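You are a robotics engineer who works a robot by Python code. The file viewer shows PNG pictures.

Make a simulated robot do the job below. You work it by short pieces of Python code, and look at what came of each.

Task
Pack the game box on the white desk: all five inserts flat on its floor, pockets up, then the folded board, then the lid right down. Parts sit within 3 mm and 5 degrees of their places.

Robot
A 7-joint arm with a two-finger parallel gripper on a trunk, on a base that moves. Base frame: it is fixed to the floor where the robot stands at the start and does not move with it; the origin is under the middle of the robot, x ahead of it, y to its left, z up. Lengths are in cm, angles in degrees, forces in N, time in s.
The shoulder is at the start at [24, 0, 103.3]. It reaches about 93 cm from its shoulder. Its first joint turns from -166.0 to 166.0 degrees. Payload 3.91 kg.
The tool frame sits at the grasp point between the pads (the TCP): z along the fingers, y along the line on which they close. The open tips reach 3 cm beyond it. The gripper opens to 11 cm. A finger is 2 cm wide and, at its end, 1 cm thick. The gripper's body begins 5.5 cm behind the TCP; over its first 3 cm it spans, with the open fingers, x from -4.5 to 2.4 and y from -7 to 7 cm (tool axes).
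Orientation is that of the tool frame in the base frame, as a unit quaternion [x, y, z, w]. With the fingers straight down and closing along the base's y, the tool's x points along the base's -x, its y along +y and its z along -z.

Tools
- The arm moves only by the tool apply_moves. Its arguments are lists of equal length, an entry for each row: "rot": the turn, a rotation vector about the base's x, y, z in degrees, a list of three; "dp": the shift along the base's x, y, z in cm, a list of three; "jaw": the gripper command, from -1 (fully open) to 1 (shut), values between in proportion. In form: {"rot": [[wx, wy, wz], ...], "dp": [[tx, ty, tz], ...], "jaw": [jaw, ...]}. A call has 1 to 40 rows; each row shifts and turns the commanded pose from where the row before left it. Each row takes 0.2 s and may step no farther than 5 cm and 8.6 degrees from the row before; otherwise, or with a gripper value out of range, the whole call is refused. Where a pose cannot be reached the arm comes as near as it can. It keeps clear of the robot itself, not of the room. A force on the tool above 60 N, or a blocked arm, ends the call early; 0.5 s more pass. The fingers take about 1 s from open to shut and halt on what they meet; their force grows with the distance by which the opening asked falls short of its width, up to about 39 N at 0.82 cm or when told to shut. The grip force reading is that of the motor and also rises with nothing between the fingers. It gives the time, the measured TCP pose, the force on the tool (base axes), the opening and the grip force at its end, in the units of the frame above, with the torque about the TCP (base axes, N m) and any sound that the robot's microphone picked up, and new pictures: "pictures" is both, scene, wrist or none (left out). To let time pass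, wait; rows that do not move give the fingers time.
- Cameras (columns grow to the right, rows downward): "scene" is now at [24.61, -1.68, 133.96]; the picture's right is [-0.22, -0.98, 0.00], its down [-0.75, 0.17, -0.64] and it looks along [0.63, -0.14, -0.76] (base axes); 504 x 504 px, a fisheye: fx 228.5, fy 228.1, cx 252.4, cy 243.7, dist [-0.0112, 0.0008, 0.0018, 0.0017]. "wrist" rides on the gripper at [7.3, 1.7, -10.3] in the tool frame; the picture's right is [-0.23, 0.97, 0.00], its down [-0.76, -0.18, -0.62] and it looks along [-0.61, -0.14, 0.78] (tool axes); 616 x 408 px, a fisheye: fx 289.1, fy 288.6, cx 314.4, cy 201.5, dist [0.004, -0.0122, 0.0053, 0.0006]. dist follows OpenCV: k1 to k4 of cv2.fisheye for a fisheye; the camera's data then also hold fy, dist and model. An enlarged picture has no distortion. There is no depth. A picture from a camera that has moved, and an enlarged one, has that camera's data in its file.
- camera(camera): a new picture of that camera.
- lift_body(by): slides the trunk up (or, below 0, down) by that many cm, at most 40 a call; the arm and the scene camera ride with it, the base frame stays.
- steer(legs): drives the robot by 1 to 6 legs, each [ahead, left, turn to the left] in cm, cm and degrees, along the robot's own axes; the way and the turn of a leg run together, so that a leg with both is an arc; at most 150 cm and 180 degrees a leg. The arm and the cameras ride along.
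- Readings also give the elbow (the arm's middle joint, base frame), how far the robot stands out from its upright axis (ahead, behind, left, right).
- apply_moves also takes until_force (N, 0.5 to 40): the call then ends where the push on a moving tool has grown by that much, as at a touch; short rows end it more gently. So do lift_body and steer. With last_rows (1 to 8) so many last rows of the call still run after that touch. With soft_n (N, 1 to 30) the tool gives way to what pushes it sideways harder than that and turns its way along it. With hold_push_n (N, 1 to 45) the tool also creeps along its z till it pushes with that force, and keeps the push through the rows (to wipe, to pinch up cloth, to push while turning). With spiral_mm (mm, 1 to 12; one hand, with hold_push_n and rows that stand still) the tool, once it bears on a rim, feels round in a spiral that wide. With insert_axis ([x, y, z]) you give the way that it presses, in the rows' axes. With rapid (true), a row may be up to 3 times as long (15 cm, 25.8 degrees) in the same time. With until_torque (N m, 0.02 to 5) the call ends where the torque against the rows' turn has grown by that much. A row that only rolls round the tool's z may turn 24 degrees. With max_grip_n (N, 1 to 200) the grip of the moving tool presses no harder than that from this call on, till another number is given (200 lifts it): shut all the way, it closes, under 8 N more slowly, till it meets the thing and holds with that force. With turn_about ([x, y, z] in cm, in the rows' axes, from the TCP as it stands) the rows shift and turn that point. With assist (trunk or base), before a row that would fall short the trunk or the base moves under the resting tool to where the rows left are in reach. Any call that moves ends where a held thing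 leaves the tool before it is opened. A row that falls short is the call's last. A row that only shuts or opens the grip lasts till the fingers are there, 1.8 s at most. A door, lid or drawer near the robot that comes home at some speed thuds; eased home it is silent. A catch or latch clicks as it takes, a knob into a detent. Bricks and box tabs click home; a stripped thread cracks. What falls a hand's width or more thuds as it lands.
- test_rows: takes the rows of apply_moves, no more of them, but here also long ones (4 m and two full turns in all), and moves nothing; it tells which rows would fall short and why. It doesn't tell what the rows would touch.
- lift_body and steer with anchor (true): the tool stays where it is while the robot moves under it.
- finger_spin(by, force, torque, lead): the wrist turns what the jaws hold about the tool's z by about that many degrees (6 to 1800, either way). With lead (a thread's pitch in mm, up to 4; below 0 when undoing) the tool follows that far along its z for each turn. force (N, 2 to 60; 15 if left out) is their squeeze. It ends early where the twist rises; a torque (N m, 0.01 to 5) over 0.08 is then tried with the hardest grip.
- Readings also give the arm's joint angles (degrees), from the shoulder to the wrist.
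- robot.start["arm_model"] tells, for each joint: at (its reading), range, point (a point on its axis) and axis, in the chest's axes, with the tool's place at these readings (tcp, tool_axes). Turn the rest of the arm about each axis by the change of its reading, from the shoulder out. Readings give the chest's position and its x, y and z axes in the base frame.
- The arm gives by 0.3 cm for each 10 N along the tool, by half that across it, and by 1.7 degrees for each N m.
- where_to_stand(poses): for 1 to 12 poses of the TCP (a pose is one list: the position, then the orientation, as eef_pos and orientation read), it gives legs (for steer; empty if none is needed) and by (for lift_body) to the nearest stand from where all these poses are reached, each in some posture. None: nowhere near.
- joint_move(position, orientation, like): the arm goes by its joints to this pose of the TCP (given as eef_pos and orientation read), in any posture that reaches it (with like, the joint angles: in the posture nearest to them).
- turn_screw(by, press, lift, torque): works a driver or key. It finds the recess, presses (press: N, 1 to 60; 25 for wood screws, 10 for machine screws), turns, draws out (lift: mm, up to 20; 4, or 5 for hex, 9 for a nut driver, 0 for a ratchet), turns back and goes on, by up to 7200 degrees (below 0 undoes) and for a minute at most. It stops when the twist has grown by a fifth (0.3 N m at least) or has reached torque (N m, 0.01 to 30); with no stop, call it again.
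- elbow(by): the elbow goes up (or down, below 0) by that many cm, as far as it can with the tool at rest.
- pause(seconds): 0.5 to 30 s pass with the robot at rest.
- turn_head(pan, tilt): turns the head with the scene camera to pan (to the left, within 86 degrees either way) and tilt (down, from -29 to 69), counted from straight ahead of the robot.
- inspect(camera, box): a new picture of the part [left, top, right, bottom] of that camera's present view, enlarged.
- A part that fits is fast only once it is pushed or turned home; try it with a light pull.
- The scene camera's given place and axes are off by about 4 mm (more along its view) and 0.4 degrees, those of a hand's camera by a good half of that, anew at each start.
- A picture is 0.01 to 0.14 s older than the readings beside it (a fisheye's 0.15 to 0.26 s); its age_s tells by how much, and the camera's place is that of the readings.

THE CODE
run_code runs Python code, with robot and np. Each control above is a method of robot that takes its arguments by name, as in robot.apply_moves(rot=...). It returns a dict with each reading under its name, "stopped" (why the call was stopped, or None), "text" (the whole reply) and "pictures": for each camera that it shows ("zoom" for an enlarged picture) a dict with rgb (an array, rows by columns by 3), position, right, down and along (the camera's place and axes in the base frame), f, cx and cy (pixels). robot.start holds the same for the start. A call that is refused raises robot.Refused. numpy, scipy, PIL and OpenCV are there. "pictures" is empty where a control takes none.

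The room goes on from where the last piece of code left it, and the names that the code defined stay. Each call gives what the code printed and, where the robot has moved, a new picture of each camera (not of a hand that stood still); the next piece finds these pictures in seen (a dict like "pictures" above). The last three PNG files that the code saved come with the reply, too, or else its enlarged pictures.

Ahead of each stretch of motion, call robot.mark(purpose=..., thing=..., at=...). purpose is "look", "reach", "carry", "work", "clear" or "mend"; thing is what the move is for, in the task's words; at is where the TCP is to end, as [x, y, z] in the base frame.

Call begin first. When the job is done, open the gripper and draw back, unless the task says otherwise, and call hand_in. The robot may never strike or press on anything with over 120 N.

Request:
begin()

```text
The code runs in /workdir/runs/start0.
t: 0.0
eef_pos: [44.66, -27.06, 99.58]
orientation: [0.0, 1.0, 0.001, 0.001]
ft_force: [-0.2, 0.2, -0.2]
torque: [0.01, 0.04, 0.0]
width: 11.01
grasp_force: 0.1
joint angles: [-14.0, 101.9, 66.5, 127.8, 65.9, 100.5, 61.5]
elbow: [59.07, 5.19, 112.25]
trunk travel left (down, up): [-54.8, 13.4]
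robot x, y, heading: [0.3, -0.1, -0.2]
stands out: [66.1, 34.0, 34.0, 34.1]
chest position: [13.99, 0.02, 103.29]
chest axes: [[1.0, 0.0, 0.0], [0.0, 1.0, 0.0], [0.0, 0.0, 1.0]]
head pan, tilt: [-12.5, 49.9]
at 0 s; pictures: scene, wrist
```

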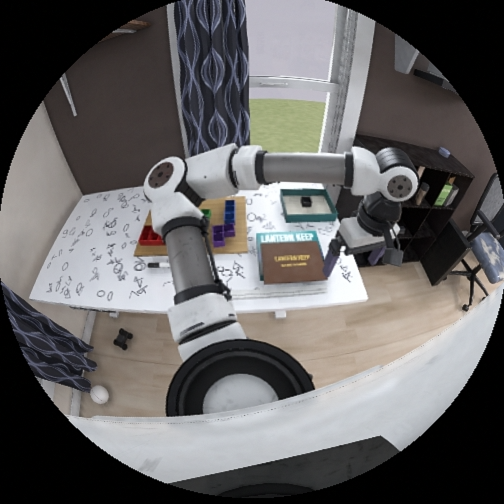

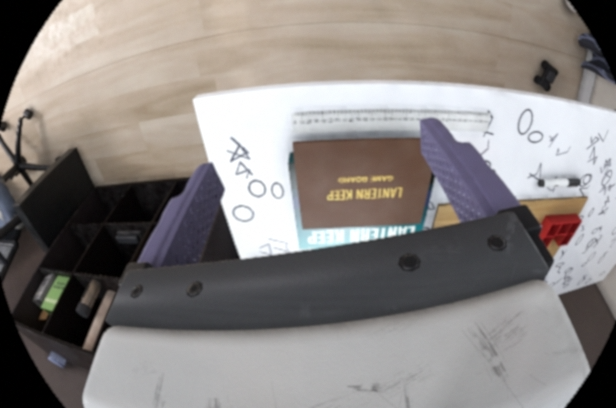

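```python
print({k:(v if k not in('pictures','text') else None) for k,v in robot.start.items()})
from PIL import Image
def show(p,name):
    Image.fromarray(p['rgb']).save(name)
def meta(p): return {k:v for k,v in p.items() if k!='rgb'}
print(meta(robot.start['pictures']['scene']))
z1=robot.inspect(camera='scene',box=[120,170,260,310])['pictures']['zoom']; show(z1,'a.png'); print(meta(z1), z1['rgb'].shape)
z2=robot.inspect(camera='scene',box=[240,170,380,310])['pictures']['zoom']; show(z2,'b.png')
z3=robot.inspect(camera='scene',box=[270,165,350,245])['pictures']['zoom']; show(z3,'c.png')
```

```text
{'stopped': None, 'text': None, 't': 0.0, 'eef_pos': [44.66, -27.06, 99.58], 'orientation': [0.0, 1.0, 0.001, 0.001], 'ft_force': [-0.2, 0.2, -0.2], 'torque': [0.01, 0.04, 0.0], 'width': 11.01, 'grasp_force': 0.1, 'joint angles': [-14.0, 101.9, 66.5, 127.8, 65.9, 100.5, 61.5], 'elbow': [59.07, 5.19, 112.25], 'trunk travel left (down, up)': [-54.8, 13.4], 'robot x, y, heading': [0.3, -0.1, -0.2], 'stands out': [66.1, 34.0, 34.0, 34.1], 'chest position': [13.99, 0.02, 103.29], 'chest axes': [[1.0, 0.0, 0.0], [0.0, 1.0, 0.0], [0.0, 0.0, 1.0]], 'head pan, tilt': [-12.5, 49.9], 'pictures': None, 'arm_model': {'at': [-14.02, 101.87, 66.47, 127.79, 65.88, 100.52, 61.47], 'range': [[-164.0, 164.0], [-66.0, 124.0], [-147.0, 147.0], [2.0, 147.0], [-164.0, 164.0], [-115.0, 115.0], [-172.0, 172.0]], 'point': [[10.0, 0.0, 10.0], [10.0, 0.0, 0.0], [20.25, 2.56, 2.22], [44.68, 5.33, 8.78], [42.23, -5.93, 12.31], [30.75, -27.08, 16.78], [30.75, -27.08, 9.78]], 'axis': [[0.0, 0.0, -1.0], [0.2423, -0.9702, 0.0], [0.9495, 0.2371, 0.2057], [0.2797, -0.3417, -0.8972], [-0.4692, -0.864, 0.1827], [0.8788, -0.4772, 0.0001], [0.0, -0.0003, -1.0]], 'slides': [False, False, False, False, False, False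, False], 'tcp': [30.75, -27.09, -3.72], 'tool_axes': [[-1.0, -0.0004, 0.0], [-0.0004, 1.0, -0.0003], [0.0, -0.0003, -1.0]]}}
{'position': array([ 24.61,  -1.68, 133.96]), 'right': array([-0.2159, -0.9764,  0.    ]), 'down': array([-0.7464,  0.165 , -0.6447]), 'along': array([ 0.6295, -0.1392, -0.7644]), 'f': 228.5, 'cx': 252.4, 'cy': 243.7, 'fy': 228.1, 'dist': array([-0.0112,  0.0008,  0.0018,  0.0017]), 'model': 'fisheye', 'age_s': 0.18}
{'position': array([ 24.61,  -1.68, 133.96]), 'right': array([-0.2159, -0.9764,  0.    ]), 'down': array([-0.7464,  0.165 , -0.6447]), 'along': array([ 0.6295, -0.1392, -0.7644]), 'f': 695.3, 'cx': 478.4, 'cy': 266.3, 'age_s': 0.18} (504, 504, 3)
at 0 s; pictures: a.png, b.png, c.png
```

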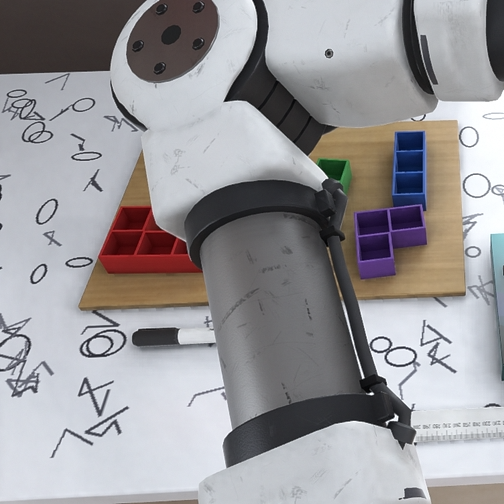

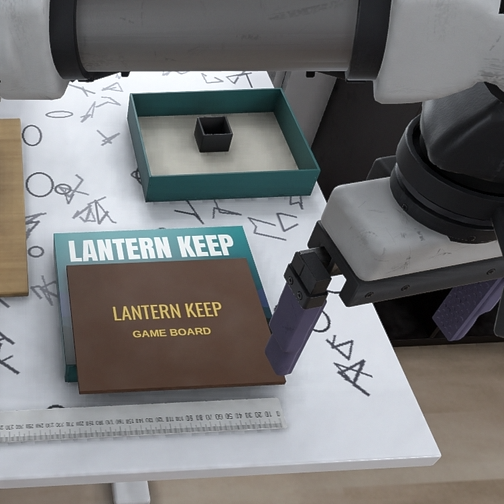

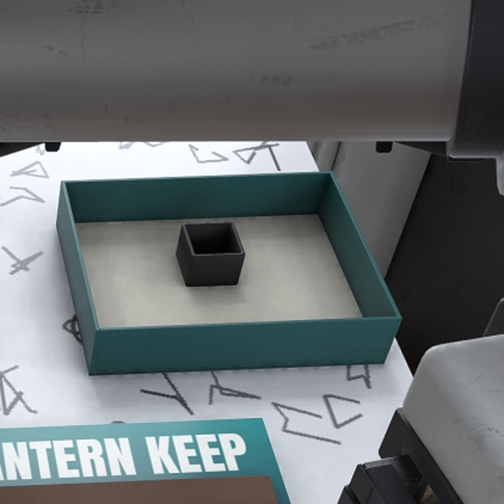

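```python
import cv2
print(meta(robot.start['pictures']['wrist']))
w1=robot.inspect(camera='wrist',box=[420,130,616,326])['pictures']['zoom']; show(w1,'a.png'); print(meta(w1), w1['rgb'].shape)
w2=robot.inspect(camera='wrist',box=[270,90,450,270])['pictures']['zoom']; show(w2,'b.png'); print(meta(w2))
z4=robot.inspect(camera='scene',box=[250,220,335,305])['pictures']['zoom']; show(z4,'c.png'); print(meta(z4))
```

```text
{'position': array([ 37.63, -25.27, 109.8 ]), 'right': array([ 2.272e-01,  9.738e-01, -4.000e-04]), 'down': array([ 0.7627, -0.1776,  0.622 ]), 'along': array([ 0.6056, -0.1416, -0.7831]), 'f': 289.1, 'cx': 314.4, 'cy': 201.5, 'fy': 288.6, 'dist': array([ 0.004 , -0.0122,  0.0053,  0.0006]), 'model': 'fisheye', 'age_s': 0.201}
{'position': array([ 37.63, -25.27, 109.8 ]), 'right': array([ 2.272e-01,  9.738e-01, -4.000e-04]), 'down': array([ 0.7627, -0.1776,  0.622 ]), 'along': array([ 0.6056, -0.1416, -0.7831]), 'f': 239.5, 'cx': 102.1, 'cy': 102.1, 'age_s': 0.201} (616, 616, 3)
{'position': array([ 37.63, -25.27, 109.8 ]), 'right': array([ 2.272e-01,  9.738e-01, -4.000e-04]), 'down': array([ 0.7627, -0.1776,  0.622 ]), 'along': array([ 0.6056, -0.1416, -0.7831]), 'f': 875.3, 'cx': 144.2, 'cy': 386.7, 'age_s': 0.201}
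{'position': array([ 24.61,  -1.68, 133.96]), 'right': array([-0.2159, -0.9764,  0.    ]), 'down': array([-0.7464,  0.165 , -0.6447]), 'along': array([ 0.6295, -0.1392, -0.7644]), 'f': 1260.6, 'cx': 13.5, 'cy': 138.6, 'age_s': 0.18}
at 0 s; pictures: a.png, b.png, c.png
```

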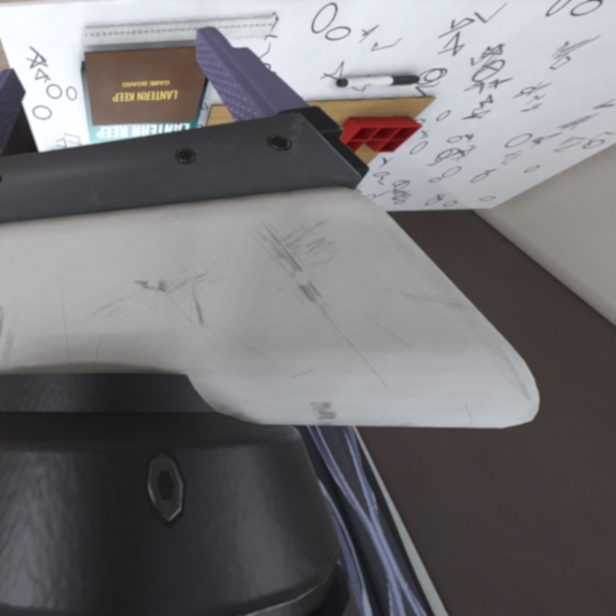

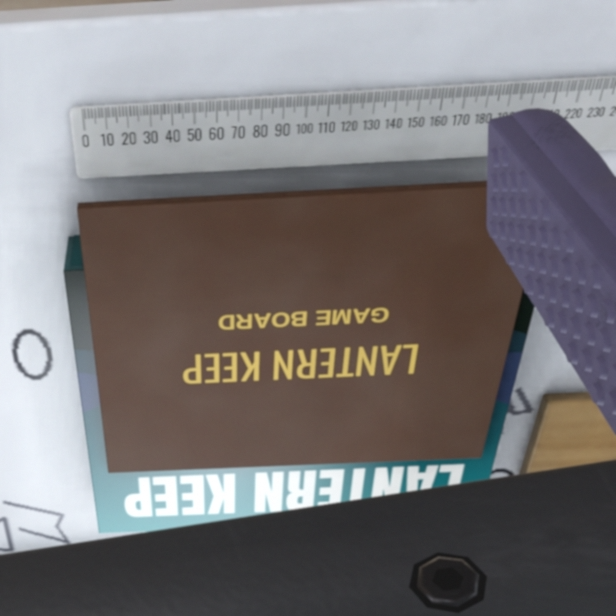

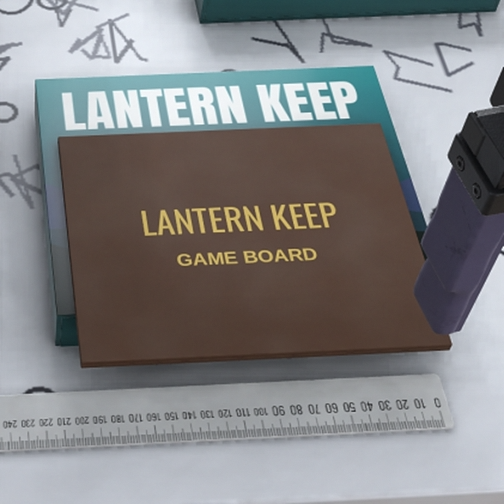

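```python
from scipy.spatial.transform import Rotation as Rot
def camR(p):
    M=np.array([p['right'],p['down'],p['along']],float).T
    u,s,vt=np.linalg.svd(M); return u@vt
def ray(p,uv):
    uv=np.atleast_2d(np.array(uv,float))
    x=(uv[:,0]-p['cx'])/p['f']; y=(uv[:,1]-p['cy'])/p.get('fy',p['f'])
    if p.get('model')=='fisheye':
        k=p['dist']; td=np.hypot(x,y); t=td.copy()
        for i in range(20):
            t=td/(1+k[0]*t**2+k[1]*t**4+k[2]*t**6+k[3]*t**8)
        s=np.sin(t)/np.maximum(td,1e-9)
        d=np.stack([x*s,y*s,np.cos(t)],1)
    else:
        d=np.stack([x,y,np.ones_like(x)],1); d/=np.linalg.norm(d,axis=1)[:,None]
    return d@camR(p).T
def proj(p,P):
    P=np.atleast_2d(np.array(P,float)); c=(P-p['position'])@camR(p)
    if p.get('model')=='fisheye':
        k=p['dist']; r=np.hypot(c[:,0],c[:,1]); t=np.arctan2(r,c[:,2])
        td=t*(1+k[0]*t**2+k[1]*t**4+k[2]*t**6+k[3]*t**8); s=td/np.maximum(r,1e-9)
        x=c[:,0]*s;y=c[:,1]*s
    else:
        x=c[:,0]/c[:,2];y=c[:,1]/c[:,2]
    return np.stack([x*p['f']+p['cx'],y*p.get('fy',p['f'])+p['cy']],1)
def onz(p,uv,z):
    d=ray(p,uv); t=(z-p['position'][2])/d[:,2]; return p['position']+d*t[:,None]
def tri(obs):
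    A=np.zeros((3,3));b=np.zeros(3);L=[]
    for p,uv in obs:
        d=ray(p,uv)[0];M=np.eye(3)-np.outer(d,d);A+=M;b+=M@p['position'];L.append((M,p['position']))
    X=np.linalg.solve(A,b); return X,[round(float(np.linalg.norm(M@(X-c))),2) for M,c in L]
np.set_printoptions(precision=2,suppress=True,linewidth=160)
print('board near right',tri([(z4,(452,346)),(w2,(78,209))]))
print('board far right',tri([(z4,(381,123)),(w2,(108,472))]))
print('board far left',tri([(z4,(58,137)),(w2,(483,457))]))
print('lid far right',tri([(z4,(373,66)),(w2,(99,532))]))
print('ruler 0',tri([(z4,(438,403)),(w2,(86,141))]))
print('ruler 100',tri([(z4,(262,412)),(w2,(305,128))]))
print('ruler 170',tri([(z4,(134,417)),(w2,(461,120))]))
```

```text
board near right (array([ 53.76, -32.01,  75.56]), [0.18, 0.18])
board far right (array([ 69.15, -34.61,  75.66]), [0.14, 0.14])
board far left (array([ 72.29, -15.01,  75.84]), [0.22, 0.22])
lid far right (array([ 74.44, -36.53,  74.87]), [0.17, 0.17])
ruler 0 (array([ 52.24, -31.43,  72.22]), [0.15, 0.15])
ruler 100 (array([ 53.73, -21.82,  72.44]), [0.18, 0.18])
ruler 170 (array([ 55.05, -15.05,  72.18]), [0.17, 0.17])
at 0 s; pictures: none, as the robot has not moved
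```

```python
def rect(p,z,c,half,ang=0,res=0.05,grid=None):
    # top view: image up = u axis (at ang from base x), image left = v axis
    if np.isscalar(half): half=(half,half)
    nu=int(2*half[0]/res); nv=int(2*half[1]/res)
    a=np.radians(ang); eu=np.array([np.cos(a),np.sin(a),0]); ev=np.array([-np.sin(a),np.cos(a),0])
    I,J=np.mgrid[0:nu,0:nv]
    U=half[0]-I*res; V=half[1]-J*res
    P=np.array([c[0],c[1],z])+U[...,None]*eu+V[...,None]*ev
    uv=proj(p,P.reshape(-1,3)).reshape(nu,nv,2).astype(np.float32)
    im=cv2.remap(np.ascontiguousarray(p['rgb']),uv[...,0],uv[...,1],cv2.INTER_CUBIC)
    return im
for z in (71.5,72,72.3):
    r=onz(z4,[(438,403),(262,412),(134,417),(10,425)],z); print(z,r,np.linalg.norm(r-r[0],axis=1))
    r=onz(w2,[(86,141),(305,128),(461,120),(596,113)],z); print(z,r,np.linalg.norm(r-r[0],axis=1))
for z in (75.5,76,76.5):
    r=onz(z3,[(61,181),(332,172),(402,317),(97,331)],z); print(z,r,np.linalg.norm(r-np.roll(r,1,0),axis=1))
print('box bottom',onz(z3,[(88,375),(384,364)],71.8))
print('black top',onz(z3,[(181,224),(236,222),(245,254),(187,256)],75))
print('black bottom',onz(z3,[(184,286),(238,285)],72))
print('lid',onz(z4,[(35,80),(373,66),(55,319)],74.8), onz(z4,[(55,346)],71.8))
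print('board',onz(z4,[(58,137),(381,123),(452,346),(80,361)],75.6))
print('table',onz(z2,[(440,457),(0,476),(268,72)],71.8), onz(robot.start['pictures']['scene'],[(30,298),(81,195)],71.8))
print('tray',onz(z1,[(80,305),(465,292),(458,120)],72.5))
print('blue',onz(z1,[(395,131),(425,131),(426,194),(395,194)],75.5))
print('purple',onz(z1,[(354,212),(423,205),(428,226),(392,231),(396,259),(360,263)],75.5))
print('red',onz(z1,[(119,207),(101,254),(135,254),(172,254)],75.5))
```

```text
71.5 [[ 52.4  -31.77  71.5 ]
 [ 53.97 -22.12  71.5 ]
 [ 55.19 -15.19  71.5 ]
 [ 56.19  -8.47  71.5 ]] [ 0.    9.78 16.82 23.61]
71.5 [[ 52.68 -31.53  71.5 ]
 [ 54.34 -21.71  71.5 ]
 [ 55.56 -14.84  71.5 ]
 [ 56.6   -8.95  71.5 ]] [ 0.    9.95 16.94 22.92]
72 [[ 52.18 -31.53  72.  ]
 [ 53.74 -21.95  72.  ]
 [ 54.95 -15.08  72.  ]
 [ 55.94  -8.41  72.  ]] [ 0.    9.7  16.68 23.42]
72 [[ 52.49 -31.45  72.  ]
 [ 54.12 -21.76  72.  ]
 [ 55.33 -14.97  72.  ]
 [ 56.36  -9.16  72.  ]] [ 0.    9.82 16.72 22.62]
72.3 [[ 52.04 -31.38  72.3 ]
 [ 53.6  -21.86  72.3 ]
 [ 54.8  -15.01  72.3 ]
 [ 55.78  -8.38  72.3 ]] [ 0.    9.65 16.6  23.3 ]
72.3 [[ 52.37 -31.4   72.3 ]
 [ 53.99 -21.79  72.3 ]
 [ 55.19 -15.05  72.3 ]
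 [ 56.21  -9.29  72.3 ]] [ 0.    9.75 16.59 22.44]
75.5 [[100.5  -30.88  75.5 ]
 [ 97.08 -51.7   75.5 ]
 [ 80.61 -49.25  75.5 ]
 [ 83.79 -28.3   75.5 ]] [16.91 21.1  16.65 21.19]
76 [[ 99.85 -30.63  76.  ]
 [ 96.46 -51.27  76.  ]
 [ 80.13 -48.84  76.  ]
 [ 83.28 -28.07  76.  ]] [16.77 20.91 16.51 21.01]
76.5 [[ 99.2  -30.38  76.5 ]
 [ 95.84 -50.84  76.5 ]
 [ 79.65 -48.43  76.5 ]
 [ 82.78 -27.84  76.5 ]] [16.62 20.73 16.37 20.83]
box bottom [[ 83.36 -27.95  71.8 ]
 [ 79.89 -48.72  71.8 ]]
black top [[ 94.13 -38.32  75.  ]
 [ 93.47 -42.42  75.  ]
 [ 89.82 -41.64  75.  ]
 [ 90.52 -37.43  75.  ]]
black bottom [[ 90.64 -37.78  72.  ]
 [ 89.87 -41.77  72.  ]]
lid [[ 77.81 -14.85  74.8 ]
 [ 74.3  -36.43  74.8 ]
 [ 60.21 -11.88  74.8 ]] [[ 60.29 -11.98  71.8 ]]
board [[ 72.21 -14.97  75.6 ]
 [ 69.03 -34.54  75.6 ]
 [ 53.55 -31.96  75.6 ]
 [ 56.94 -12.42  75.6 ]]
table [[ 44.74 -44.57  71.8 ]
 [ 51.85  -3.77  71.8 ]
 [105.87 -54.67  71.8 ]] [[ 66.61  86.5   71.8 ]
 [134.59  77.91  71.8 ]]
tray [[ 79.26  31.3   72.5 ]
 [ 71.87 -10.59  72.5 ]
 [102.11 -15.88  72.5 ]]
blue [[ 97.86  -6.64  75.5 ]
 [ 97.01 -10.49  75.5 ]
 [ 85.25  -8.62  75.5 ]
 [ 86.06  -4.97  75.5 ]]
purple [[84.08  0.17 75.5 ]
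 [83.48 -7.95 75.5 ]
 [79.96 -7.95 75.5 ]
 [80.08 -3.78 75.5 ]
 [75.76 -3.63 75.5 ]
 [76.04  0.34 75.5 ]]
red [[90.92 27.28 75.5 ]
 [83.6  28.43 75.5 ]
 [82.78 24.72 75.5 ]
 [81.89 20.69 75.5 ]]
at 0 s; pictures: none, as the robot has not moved
```

```python
z5=robot.inspect(camera='scene',box=[320,120,490,290])['pictures']['zoom']; show(z5,'a.png'); print(meta(z5))
w3=robot.inspect(camera='wrist',box=[60,110,280,330])['pictures']['zoom']; show(w3,'b.png'); print(meta(w3))
s0=robot.start['pictures']['scene']; w0=robot.start['pictures']['wrist']
Image.fromarray(s0['rgb']).resize((1260,1260),Image.BICUBIC).save('c.png')
TA=-9.5
def toT(P):
    P=np.atleast_2d(np.array(P,float)); return P@Rot.from_euler('z',TA,degrees=True).as_matrix()
def fromT(P):
    P=np.array(P,float); return P@Rot.from_euler('z',TA,degrees=True).as_matrix().T
print('foot',toT(onz(s0,[(280,318),(113,317)],2)))
```

```text
{'position': array([ 24.61,  -1.68, 133.96]), 'right': array([-0.22, -0.98,  0.  ]), 'down': array([-0.75,  0.17, -0.64]), 'along': array([ 0.63, -0.14, -0.76]), 'f': 202.3, 'cx': 70.0, 'cy': 433.7, 'age_s': 0.18}
{'position': array([ 37.63, -25.27, 109.8 ]), 'right': array([ 0.23,  0.97, -0.  ]), 'down': array([ 0.76, -0.18,  0.62]), 'along': array([ 0.61, -0.14, -0.78]), 'f': 498.6, 'cx': 675.6, 'cy': 251.9, 'age_s': 0.201}
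foot [[ 75.23 -17.16   2.  ]
 [ 74.85  95.53   2.  ]]
at 0 s; pictures: a.png, b.png, c.png
```

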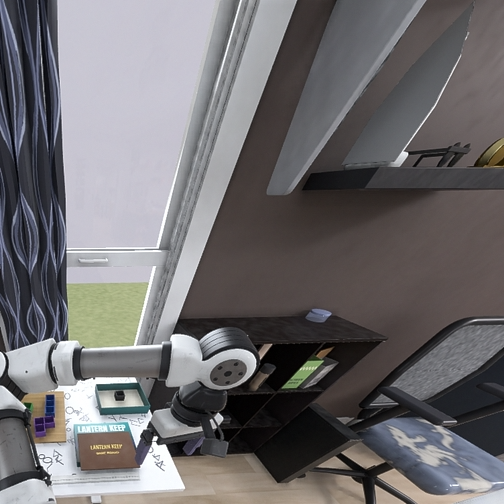

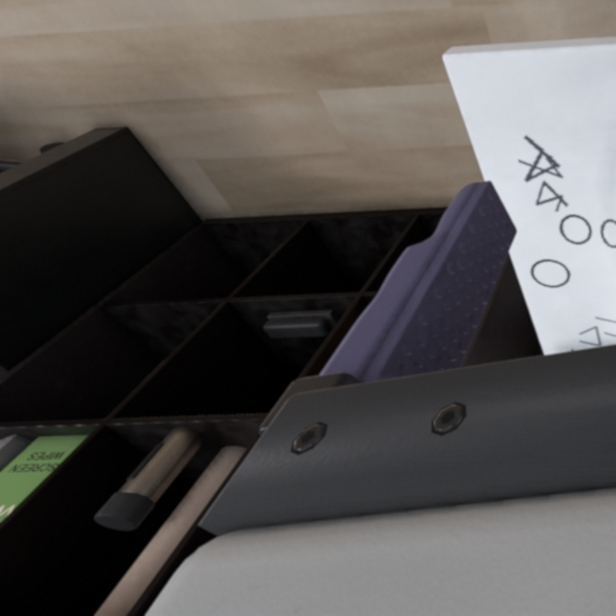

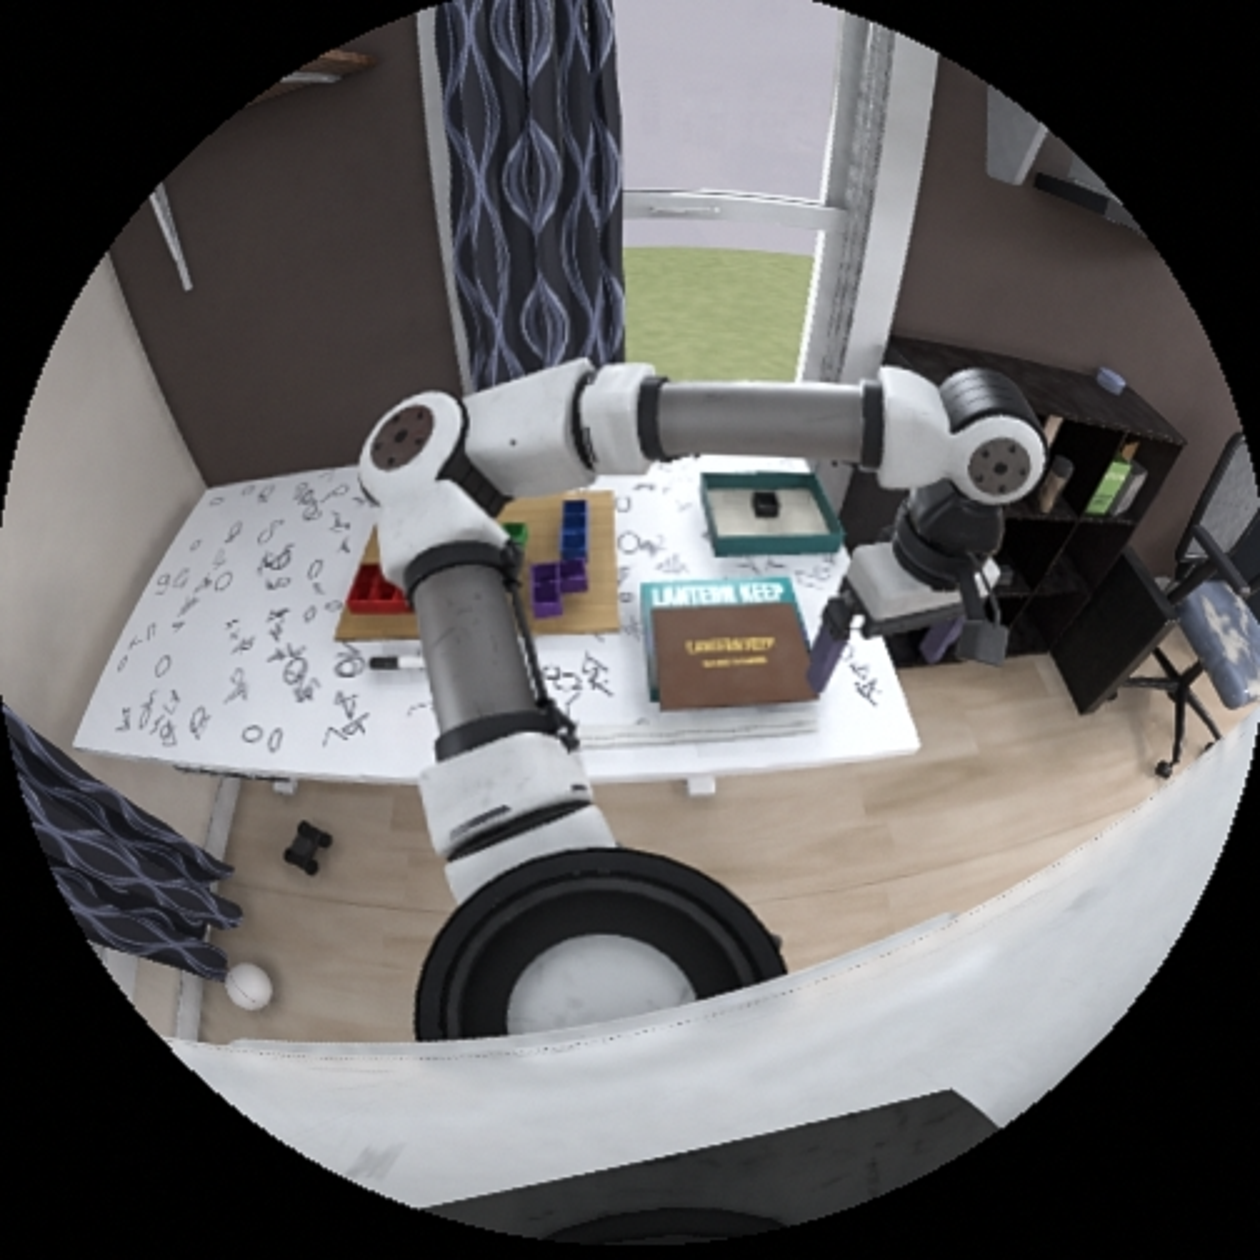

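```python
print('shelf floor',toT(onz(w3,[(203,219),(445,207),(127,128)],0)))
print('shelf floor s',toT(onz(s0,np.array([(900,667),(1050,655),(1082,712)])/2.5,0)))
print('desk',toT(onz(z2,[(440,457),(0,476),(268,72),(352,290)],71.8)))
print('desk w',toT(onz(w3,[(445,55),(540,350),(616,45)],71.8)))
AM=robot.start['arm_model']
AT=np.array(AM['at']);PT=np.array(AM['point']);AX=np.array(AM['axis']);AX/=np.linalg.norm(AX,axis=1)[:,None];RG=np.array(AM['range'])
def fk(q):
    R=np.eye(3);t=np.zeros(3);pts=[];axs=[]
    for i in range(7):
        pts.append(R@PT[i]+t);axs.append(R@AX[i])
        Ri=Rot.from_rotvec(AX[i]*np.radians(q[i]-AT[i])).as_matrix()
        t=R@(PT[i]-Ri@PT[i])+t;R=R@Ri
    return R@np.array(AM['tcp'])+t,R@np.array(AM['tool_axes']).T,np.array(pts),np.array(axs)
print(fk(np.zeros(7)))
def Rdown(yaw): return Rot.from_euler('z',yaw,degrees=True)*Rot.from_quat([0,1,0,0])
poses=[list(fromT([u,v,z]))+list(Rdown(TA).as_quat()) for u,v,z in [(102,-33,76),(81,36,77),(98,30,77),(102,-33,88)]]
print(robot.where_to_stand(poses=[[float(x) for x in p] for p in poses])['text'])
```

```text
shelf floor [[ 109.15 -149.67    0.  ]
 [ 109.48  -83.74    0.  ]
 [  83.09 -150.58    0.  ]]
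shelf floor s [[ 110.04  -84.32    0.  ]
 [ 108.71 -149.45    0.  ]
 [  84.49 -152.05    0.  ]]
desk [[ 51.48 -36.58  71.8 ]
 [ 51.76   4.84  71.8 ]
 [113.44 -36.45  71.8 ]
 [ 71.6  -35.03  71.8 ]]
desk w [[ 51.73 -36.51  71.8 ]
 [ 84.84 -37.17  71.8 ]
 [ 51.83 -23.77  71.8 ]]
(array([  9.99,  -0.01, -92.5 ]), array([[-1., -0., -0.],
       [-0.,  1., -0.],
       [ 0., -0., -1.]]), array([[ 10.  ,   0.  ,  10.  ],
       [ 10.  ,   0.  ,   0.  ],
       [ 10.  ,   0.  , -10.8 ],
       [ 13.52,  -0.  , -36.  ],
       [  9.99,   0.  , -47.52],
       [  9.99,  -0.  , -72.  ],
       [  9.99,  -0.  , -79.  ]]), array([[ 0.,  0., -1.],
       [ 0., -1.,  0.],
       [ 0., -0., -1.],
       [ 0., -1.,  0.],
       [-0., -0., -1.],
       [ 0., -1.,  0.],
       [-0., -0., -1.]]))
legs: [[30.0, -15.0, 0.0]]
by: 0.0
at 0 s; pictures: scene, wrist
```

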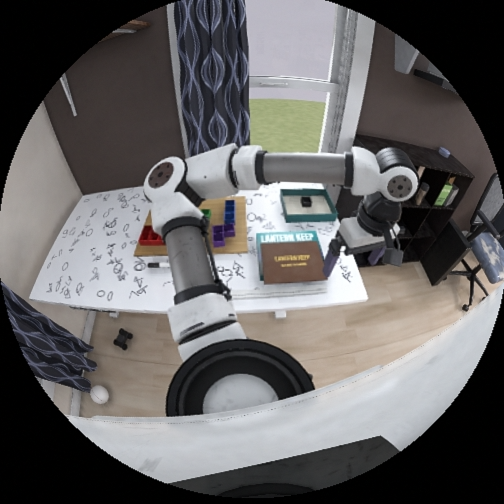

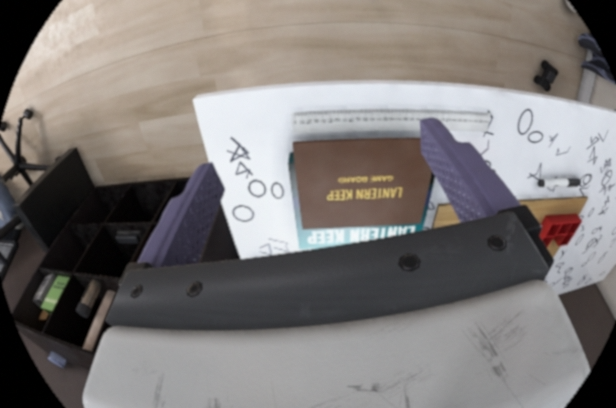

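```python
z6=robot.inspect(camera='scene',box=[240,280,324,364])['pictures']['zoom']; show(z6,'a.png')
z7=robot.inspect(camera='scene',box=[70,275,154,359])['pictures']['zoom']; show(z7,'b.png')
w4=robot.inspect(camera='wrist',box=[260,110,363,213])['pictures']['zoom']; show(w4,'c.png')
```

```text
at 0 s; pictures: a.png, b.png, c.png
```

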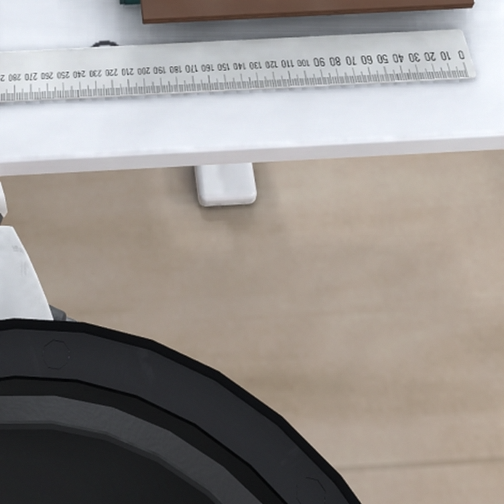

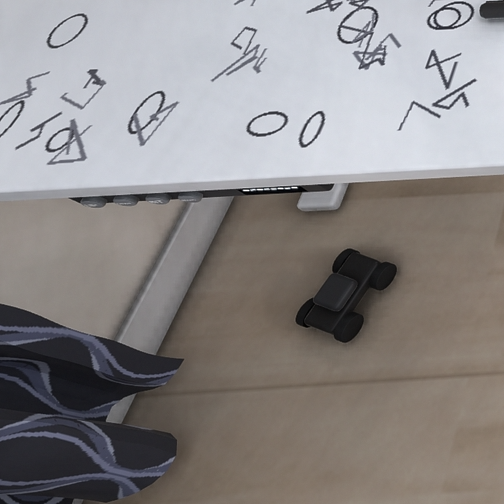

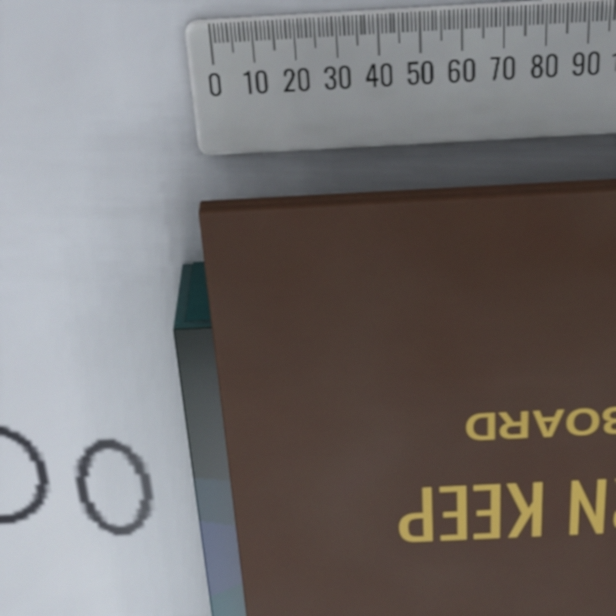

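```python
robot.mark(purpose='reach',thing='inserts',at=[66.5,-40,99.6])
r=robot.steer(legs=[[22,-13,0]]); print(r['text'])
s1=r['pictures']['scene']; print(meta(s1))
print(proj(s1,fromT([[73,1,73],[103,1,73],[103,44,73],[73,44,73],[87,-14,76],[104,-35,76]])))
```

```text
t: 2.1
eef_pos: [66.72, -40.01, 99.66]
orientation: [0.001, 1.0, 0.001, 0.001]
ft_force: [0.7, 0.2, 0.5]
torque: [0.02, 0.01, -0.01]
width: 11.01
grasp_force: 0.1
joint angles: [-14.0, 101.9, 66.5, 127.8, 65.9, 100.5, 61.5]
elbow: [80.78, -7.7, 112.13]
trunk travel left (down, up): [-54.8, 13.4]
robot x, y, heading: [22.13, -12.6, -0.2]
stands out: [66.1, 34.0, 34.0, 34.1]
chest position: [36.01, -13.05, 103.3]
chest axes: [[1.0, -0.0016, -0.0004], [0.0016, 1.0, 0.0001], [0.0004, -0.0001, 1.0]]
head pan, tilt: [-12.5, 49.9]
{'position': array([ 46.63, -14.63, 133.95]), 'right': array([-0.22, -0.98,  0.  ]), 'down': array([-0.75,  0.17, -0.64]), 'along': array([ 0.63, -0.14, -0.76]), 'f': 228.5, 'cx': 252.4, 'cy': 243.7, 'fy': 228.1, 'dist': array([-0.01,  0.  ,  0.  ,  0.  ]), 'model': 'fisheye', 'age_s': 0.189}
[[220.61 316.82]
 [222.76 237.86]
 [118.06 242.84]
 [ 95.86 311.55]
 [269.42 268.45]
 [321.23 226.67]]
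at 2 s; pictures: scene, wrist
```

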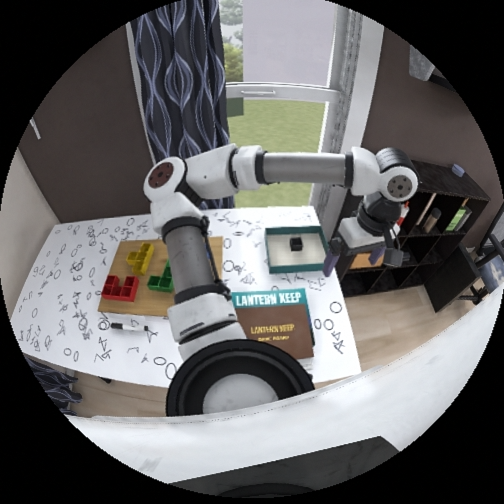

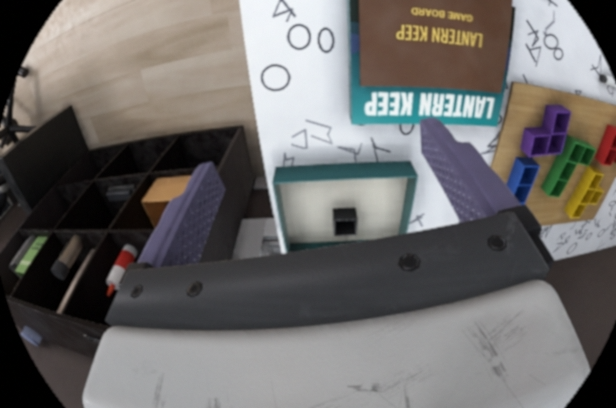

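```python
def insp(cam,box,name=None):
    p=robot.inspect(camera=cam,box=[int(round(b)) for b in box])['pictures']['zoom']
    if name: show(p,name)
    return p
s1a=insp('scene',[95,230,185,320],'a.png'); print(meta(s1a))
w1a=insp('wrist',[496,100,616,226],'b.png'); print(meta(w1a))
s1b=insp('scene',[257,208,341,292],'c.png'); print(meta(s1b))
w1b=insp('wrist',[265,130,425,290]); print(meta(w1b))
w1c=insp('wrist',[340,0,520,140])
s1c=insp('scene',[228,280,322,374])
w1f=seen['wrist']
```

```text
{'position': array([ 46.63, -14.63, 133.95]), 'right': array([-0.22, -0.98,  0.  ]), 'down': array([-0.75,  0.17, -0.64]), 'along': array([ 0.63, -0.14, -0.76]), 'f': 887.2, 'cx': 774.1, 'cy': 96.0, 'age_s': 0.189}
{'position': array([ 59.32, -38.31, 109.79]), 'right': array([ 0.23,  0.97, -0.  ]), 'down': array([ 0.76, -0.18,  0.62]), 'along': array([ 0.61, -0.14, -0.78]), 'f': 535.8, 'cx': -390.5, 'cy': 439.8, 'age_s': 0.211}
{'position': array([ 46.63, -14.63, 133.95]), 'right': array([-0.22, -0.98,  0.  ]), 'down': array([-0.75,  0.17, -0.64]), 'along': array([ 0.63, -0.14, -0.76]), 'f': 1273.3, 'cx': -25.6, 'cy': 213.4, 'age_s': 0.189}
{'position': array([ 59.32, -38.31, 109.79]), 'right': array([ 0.23,  0.97, -0.  ]), 'down': array([ 0.76, -0.18,  0.62]), 'along': array([ 0.61, -0.14, -0.78]), 'f': 1026.5, 'cx': 185.7, 'cy': 273.1, 'age_s': 0.211}
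at 2 s; pictures: a.png, b.png, c.png
```

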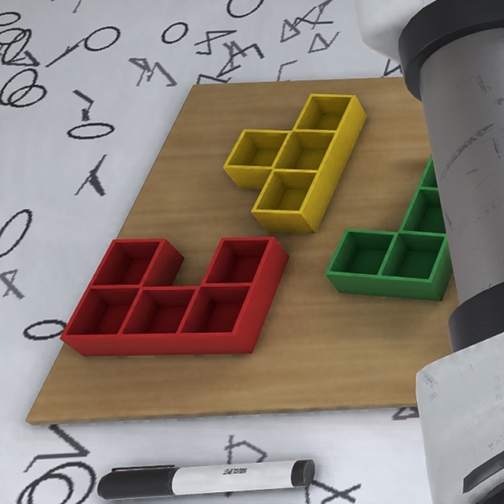

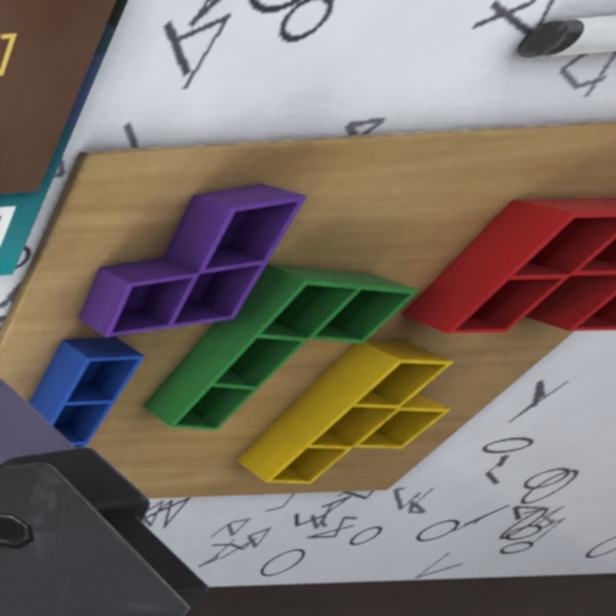

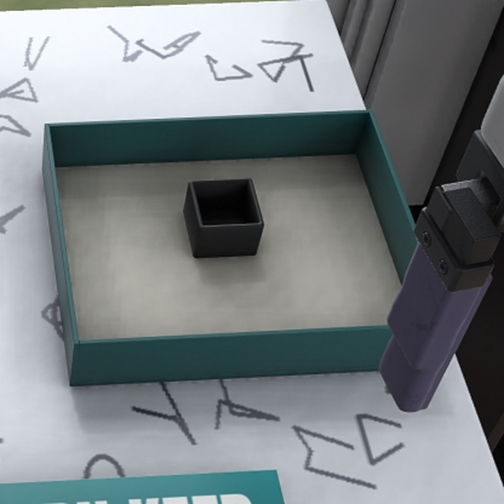

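```python
# cells as (i along u, j along v=left), as they lie on the tray
PC={'red':[(0,0),(0,1),(0,2),(1,0),(1,2)],'yellow':[(0,0),(1,0),(2,0),(1,1)],'green':[(0,0),(1,0),(2,0),(0,1)],'blue':[(0,0),(1,0),(2,0)],'purple':[(0,1),(1,1),(1,0)]}
def rotc(c,k):
    for _ in range(k%4): c=[(-j,i) for i,j in c]
    return c
sols=[]
def solve(free,left,cur):
    if not left: sols.append(dict(cur));return
    t=min(free)
    for n in left:
        for k in range(2 if n=='blue' else 4):
            c=rotc(PC[n],k);m=min(c);c=[(i-m[0]+t[0],j-m[1]+t[1]) for i,j in c]
            if all(x in free for x in c): solve(free-set(c),[x for x in left if x!=n],cur+[(n,(k,c))])
solve({(i,j) for i in range(4) for j in range(5)}-{(2,2)},list(PC),[])
for s in sols:
    g=[['#']*5 for _ in range(4)]
    for n,(k,c) in s.items():
        for i,j in c: g[3-i][4-j]=n[0]
    print({n:k*90 for n,(k,c) in s.items()});print('\n'.join(''.join(r) for r in g))
print('box FL',tri([(z3,(61,181)),(s1b,(45,124))]))
print('box FR',tri([(z3,(332,172)),(s1b,(371,111))]))
print('box NL',tri([(z3,(97,331)),(s1b,(74,343))]))
print('yellow',tri([(s1a,(251,211)),(w1a,(453,362))]),tri([(s1a,(223,168)),(w1a,(451,409))]),tri([(s1a,(356,95)),(w1a,(270,482))]))
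print('green',tri([(s1a,(326,275)),(w1a,(417,289))]))
print('red',tri([(s1a,(275,237)),(w1a,(450,332))]))
print('tray',tri([(s1a,(193,85)),(w1a,(388,489))]))
show(w1b,'a.png');show(w1c,'b.png');show(s1c,'c.png')
```

```text
{'green': 0, 'yellow': 90, 'red': 270, 'purple': 0, 'blue': 90}
bbbpp
rr#pg
ryyyg
rrygg
box FL (array([102.63, -31.78,  73.82]), [0.08, 0.08])
box FR (array([ 98.89, -53.02,  74.02]), [0.07, 0.07])
box NL (array([ 85.42, -29.05,  73.88]), [0.02, 0.02])
yellow (array([92.46, 16.85, 75.59]), [0.31, 0.31]) (array([97.36, 19.69, 75.58]), [0.37, 0.37]) (array([102.74,   9.69,  75.85]), [0.31, 0.31])
green (array([85.36, 10.64, 75.53]), [0.27, 0.27])
red (array([89.39, 14.61, 75.81]), [0.27, 0.27])
tray (array([110.57,  25.8 ,  72.5 ]), [0.39, 0.39])
at 2 s; pictures: a.png, b.png, c.png
```

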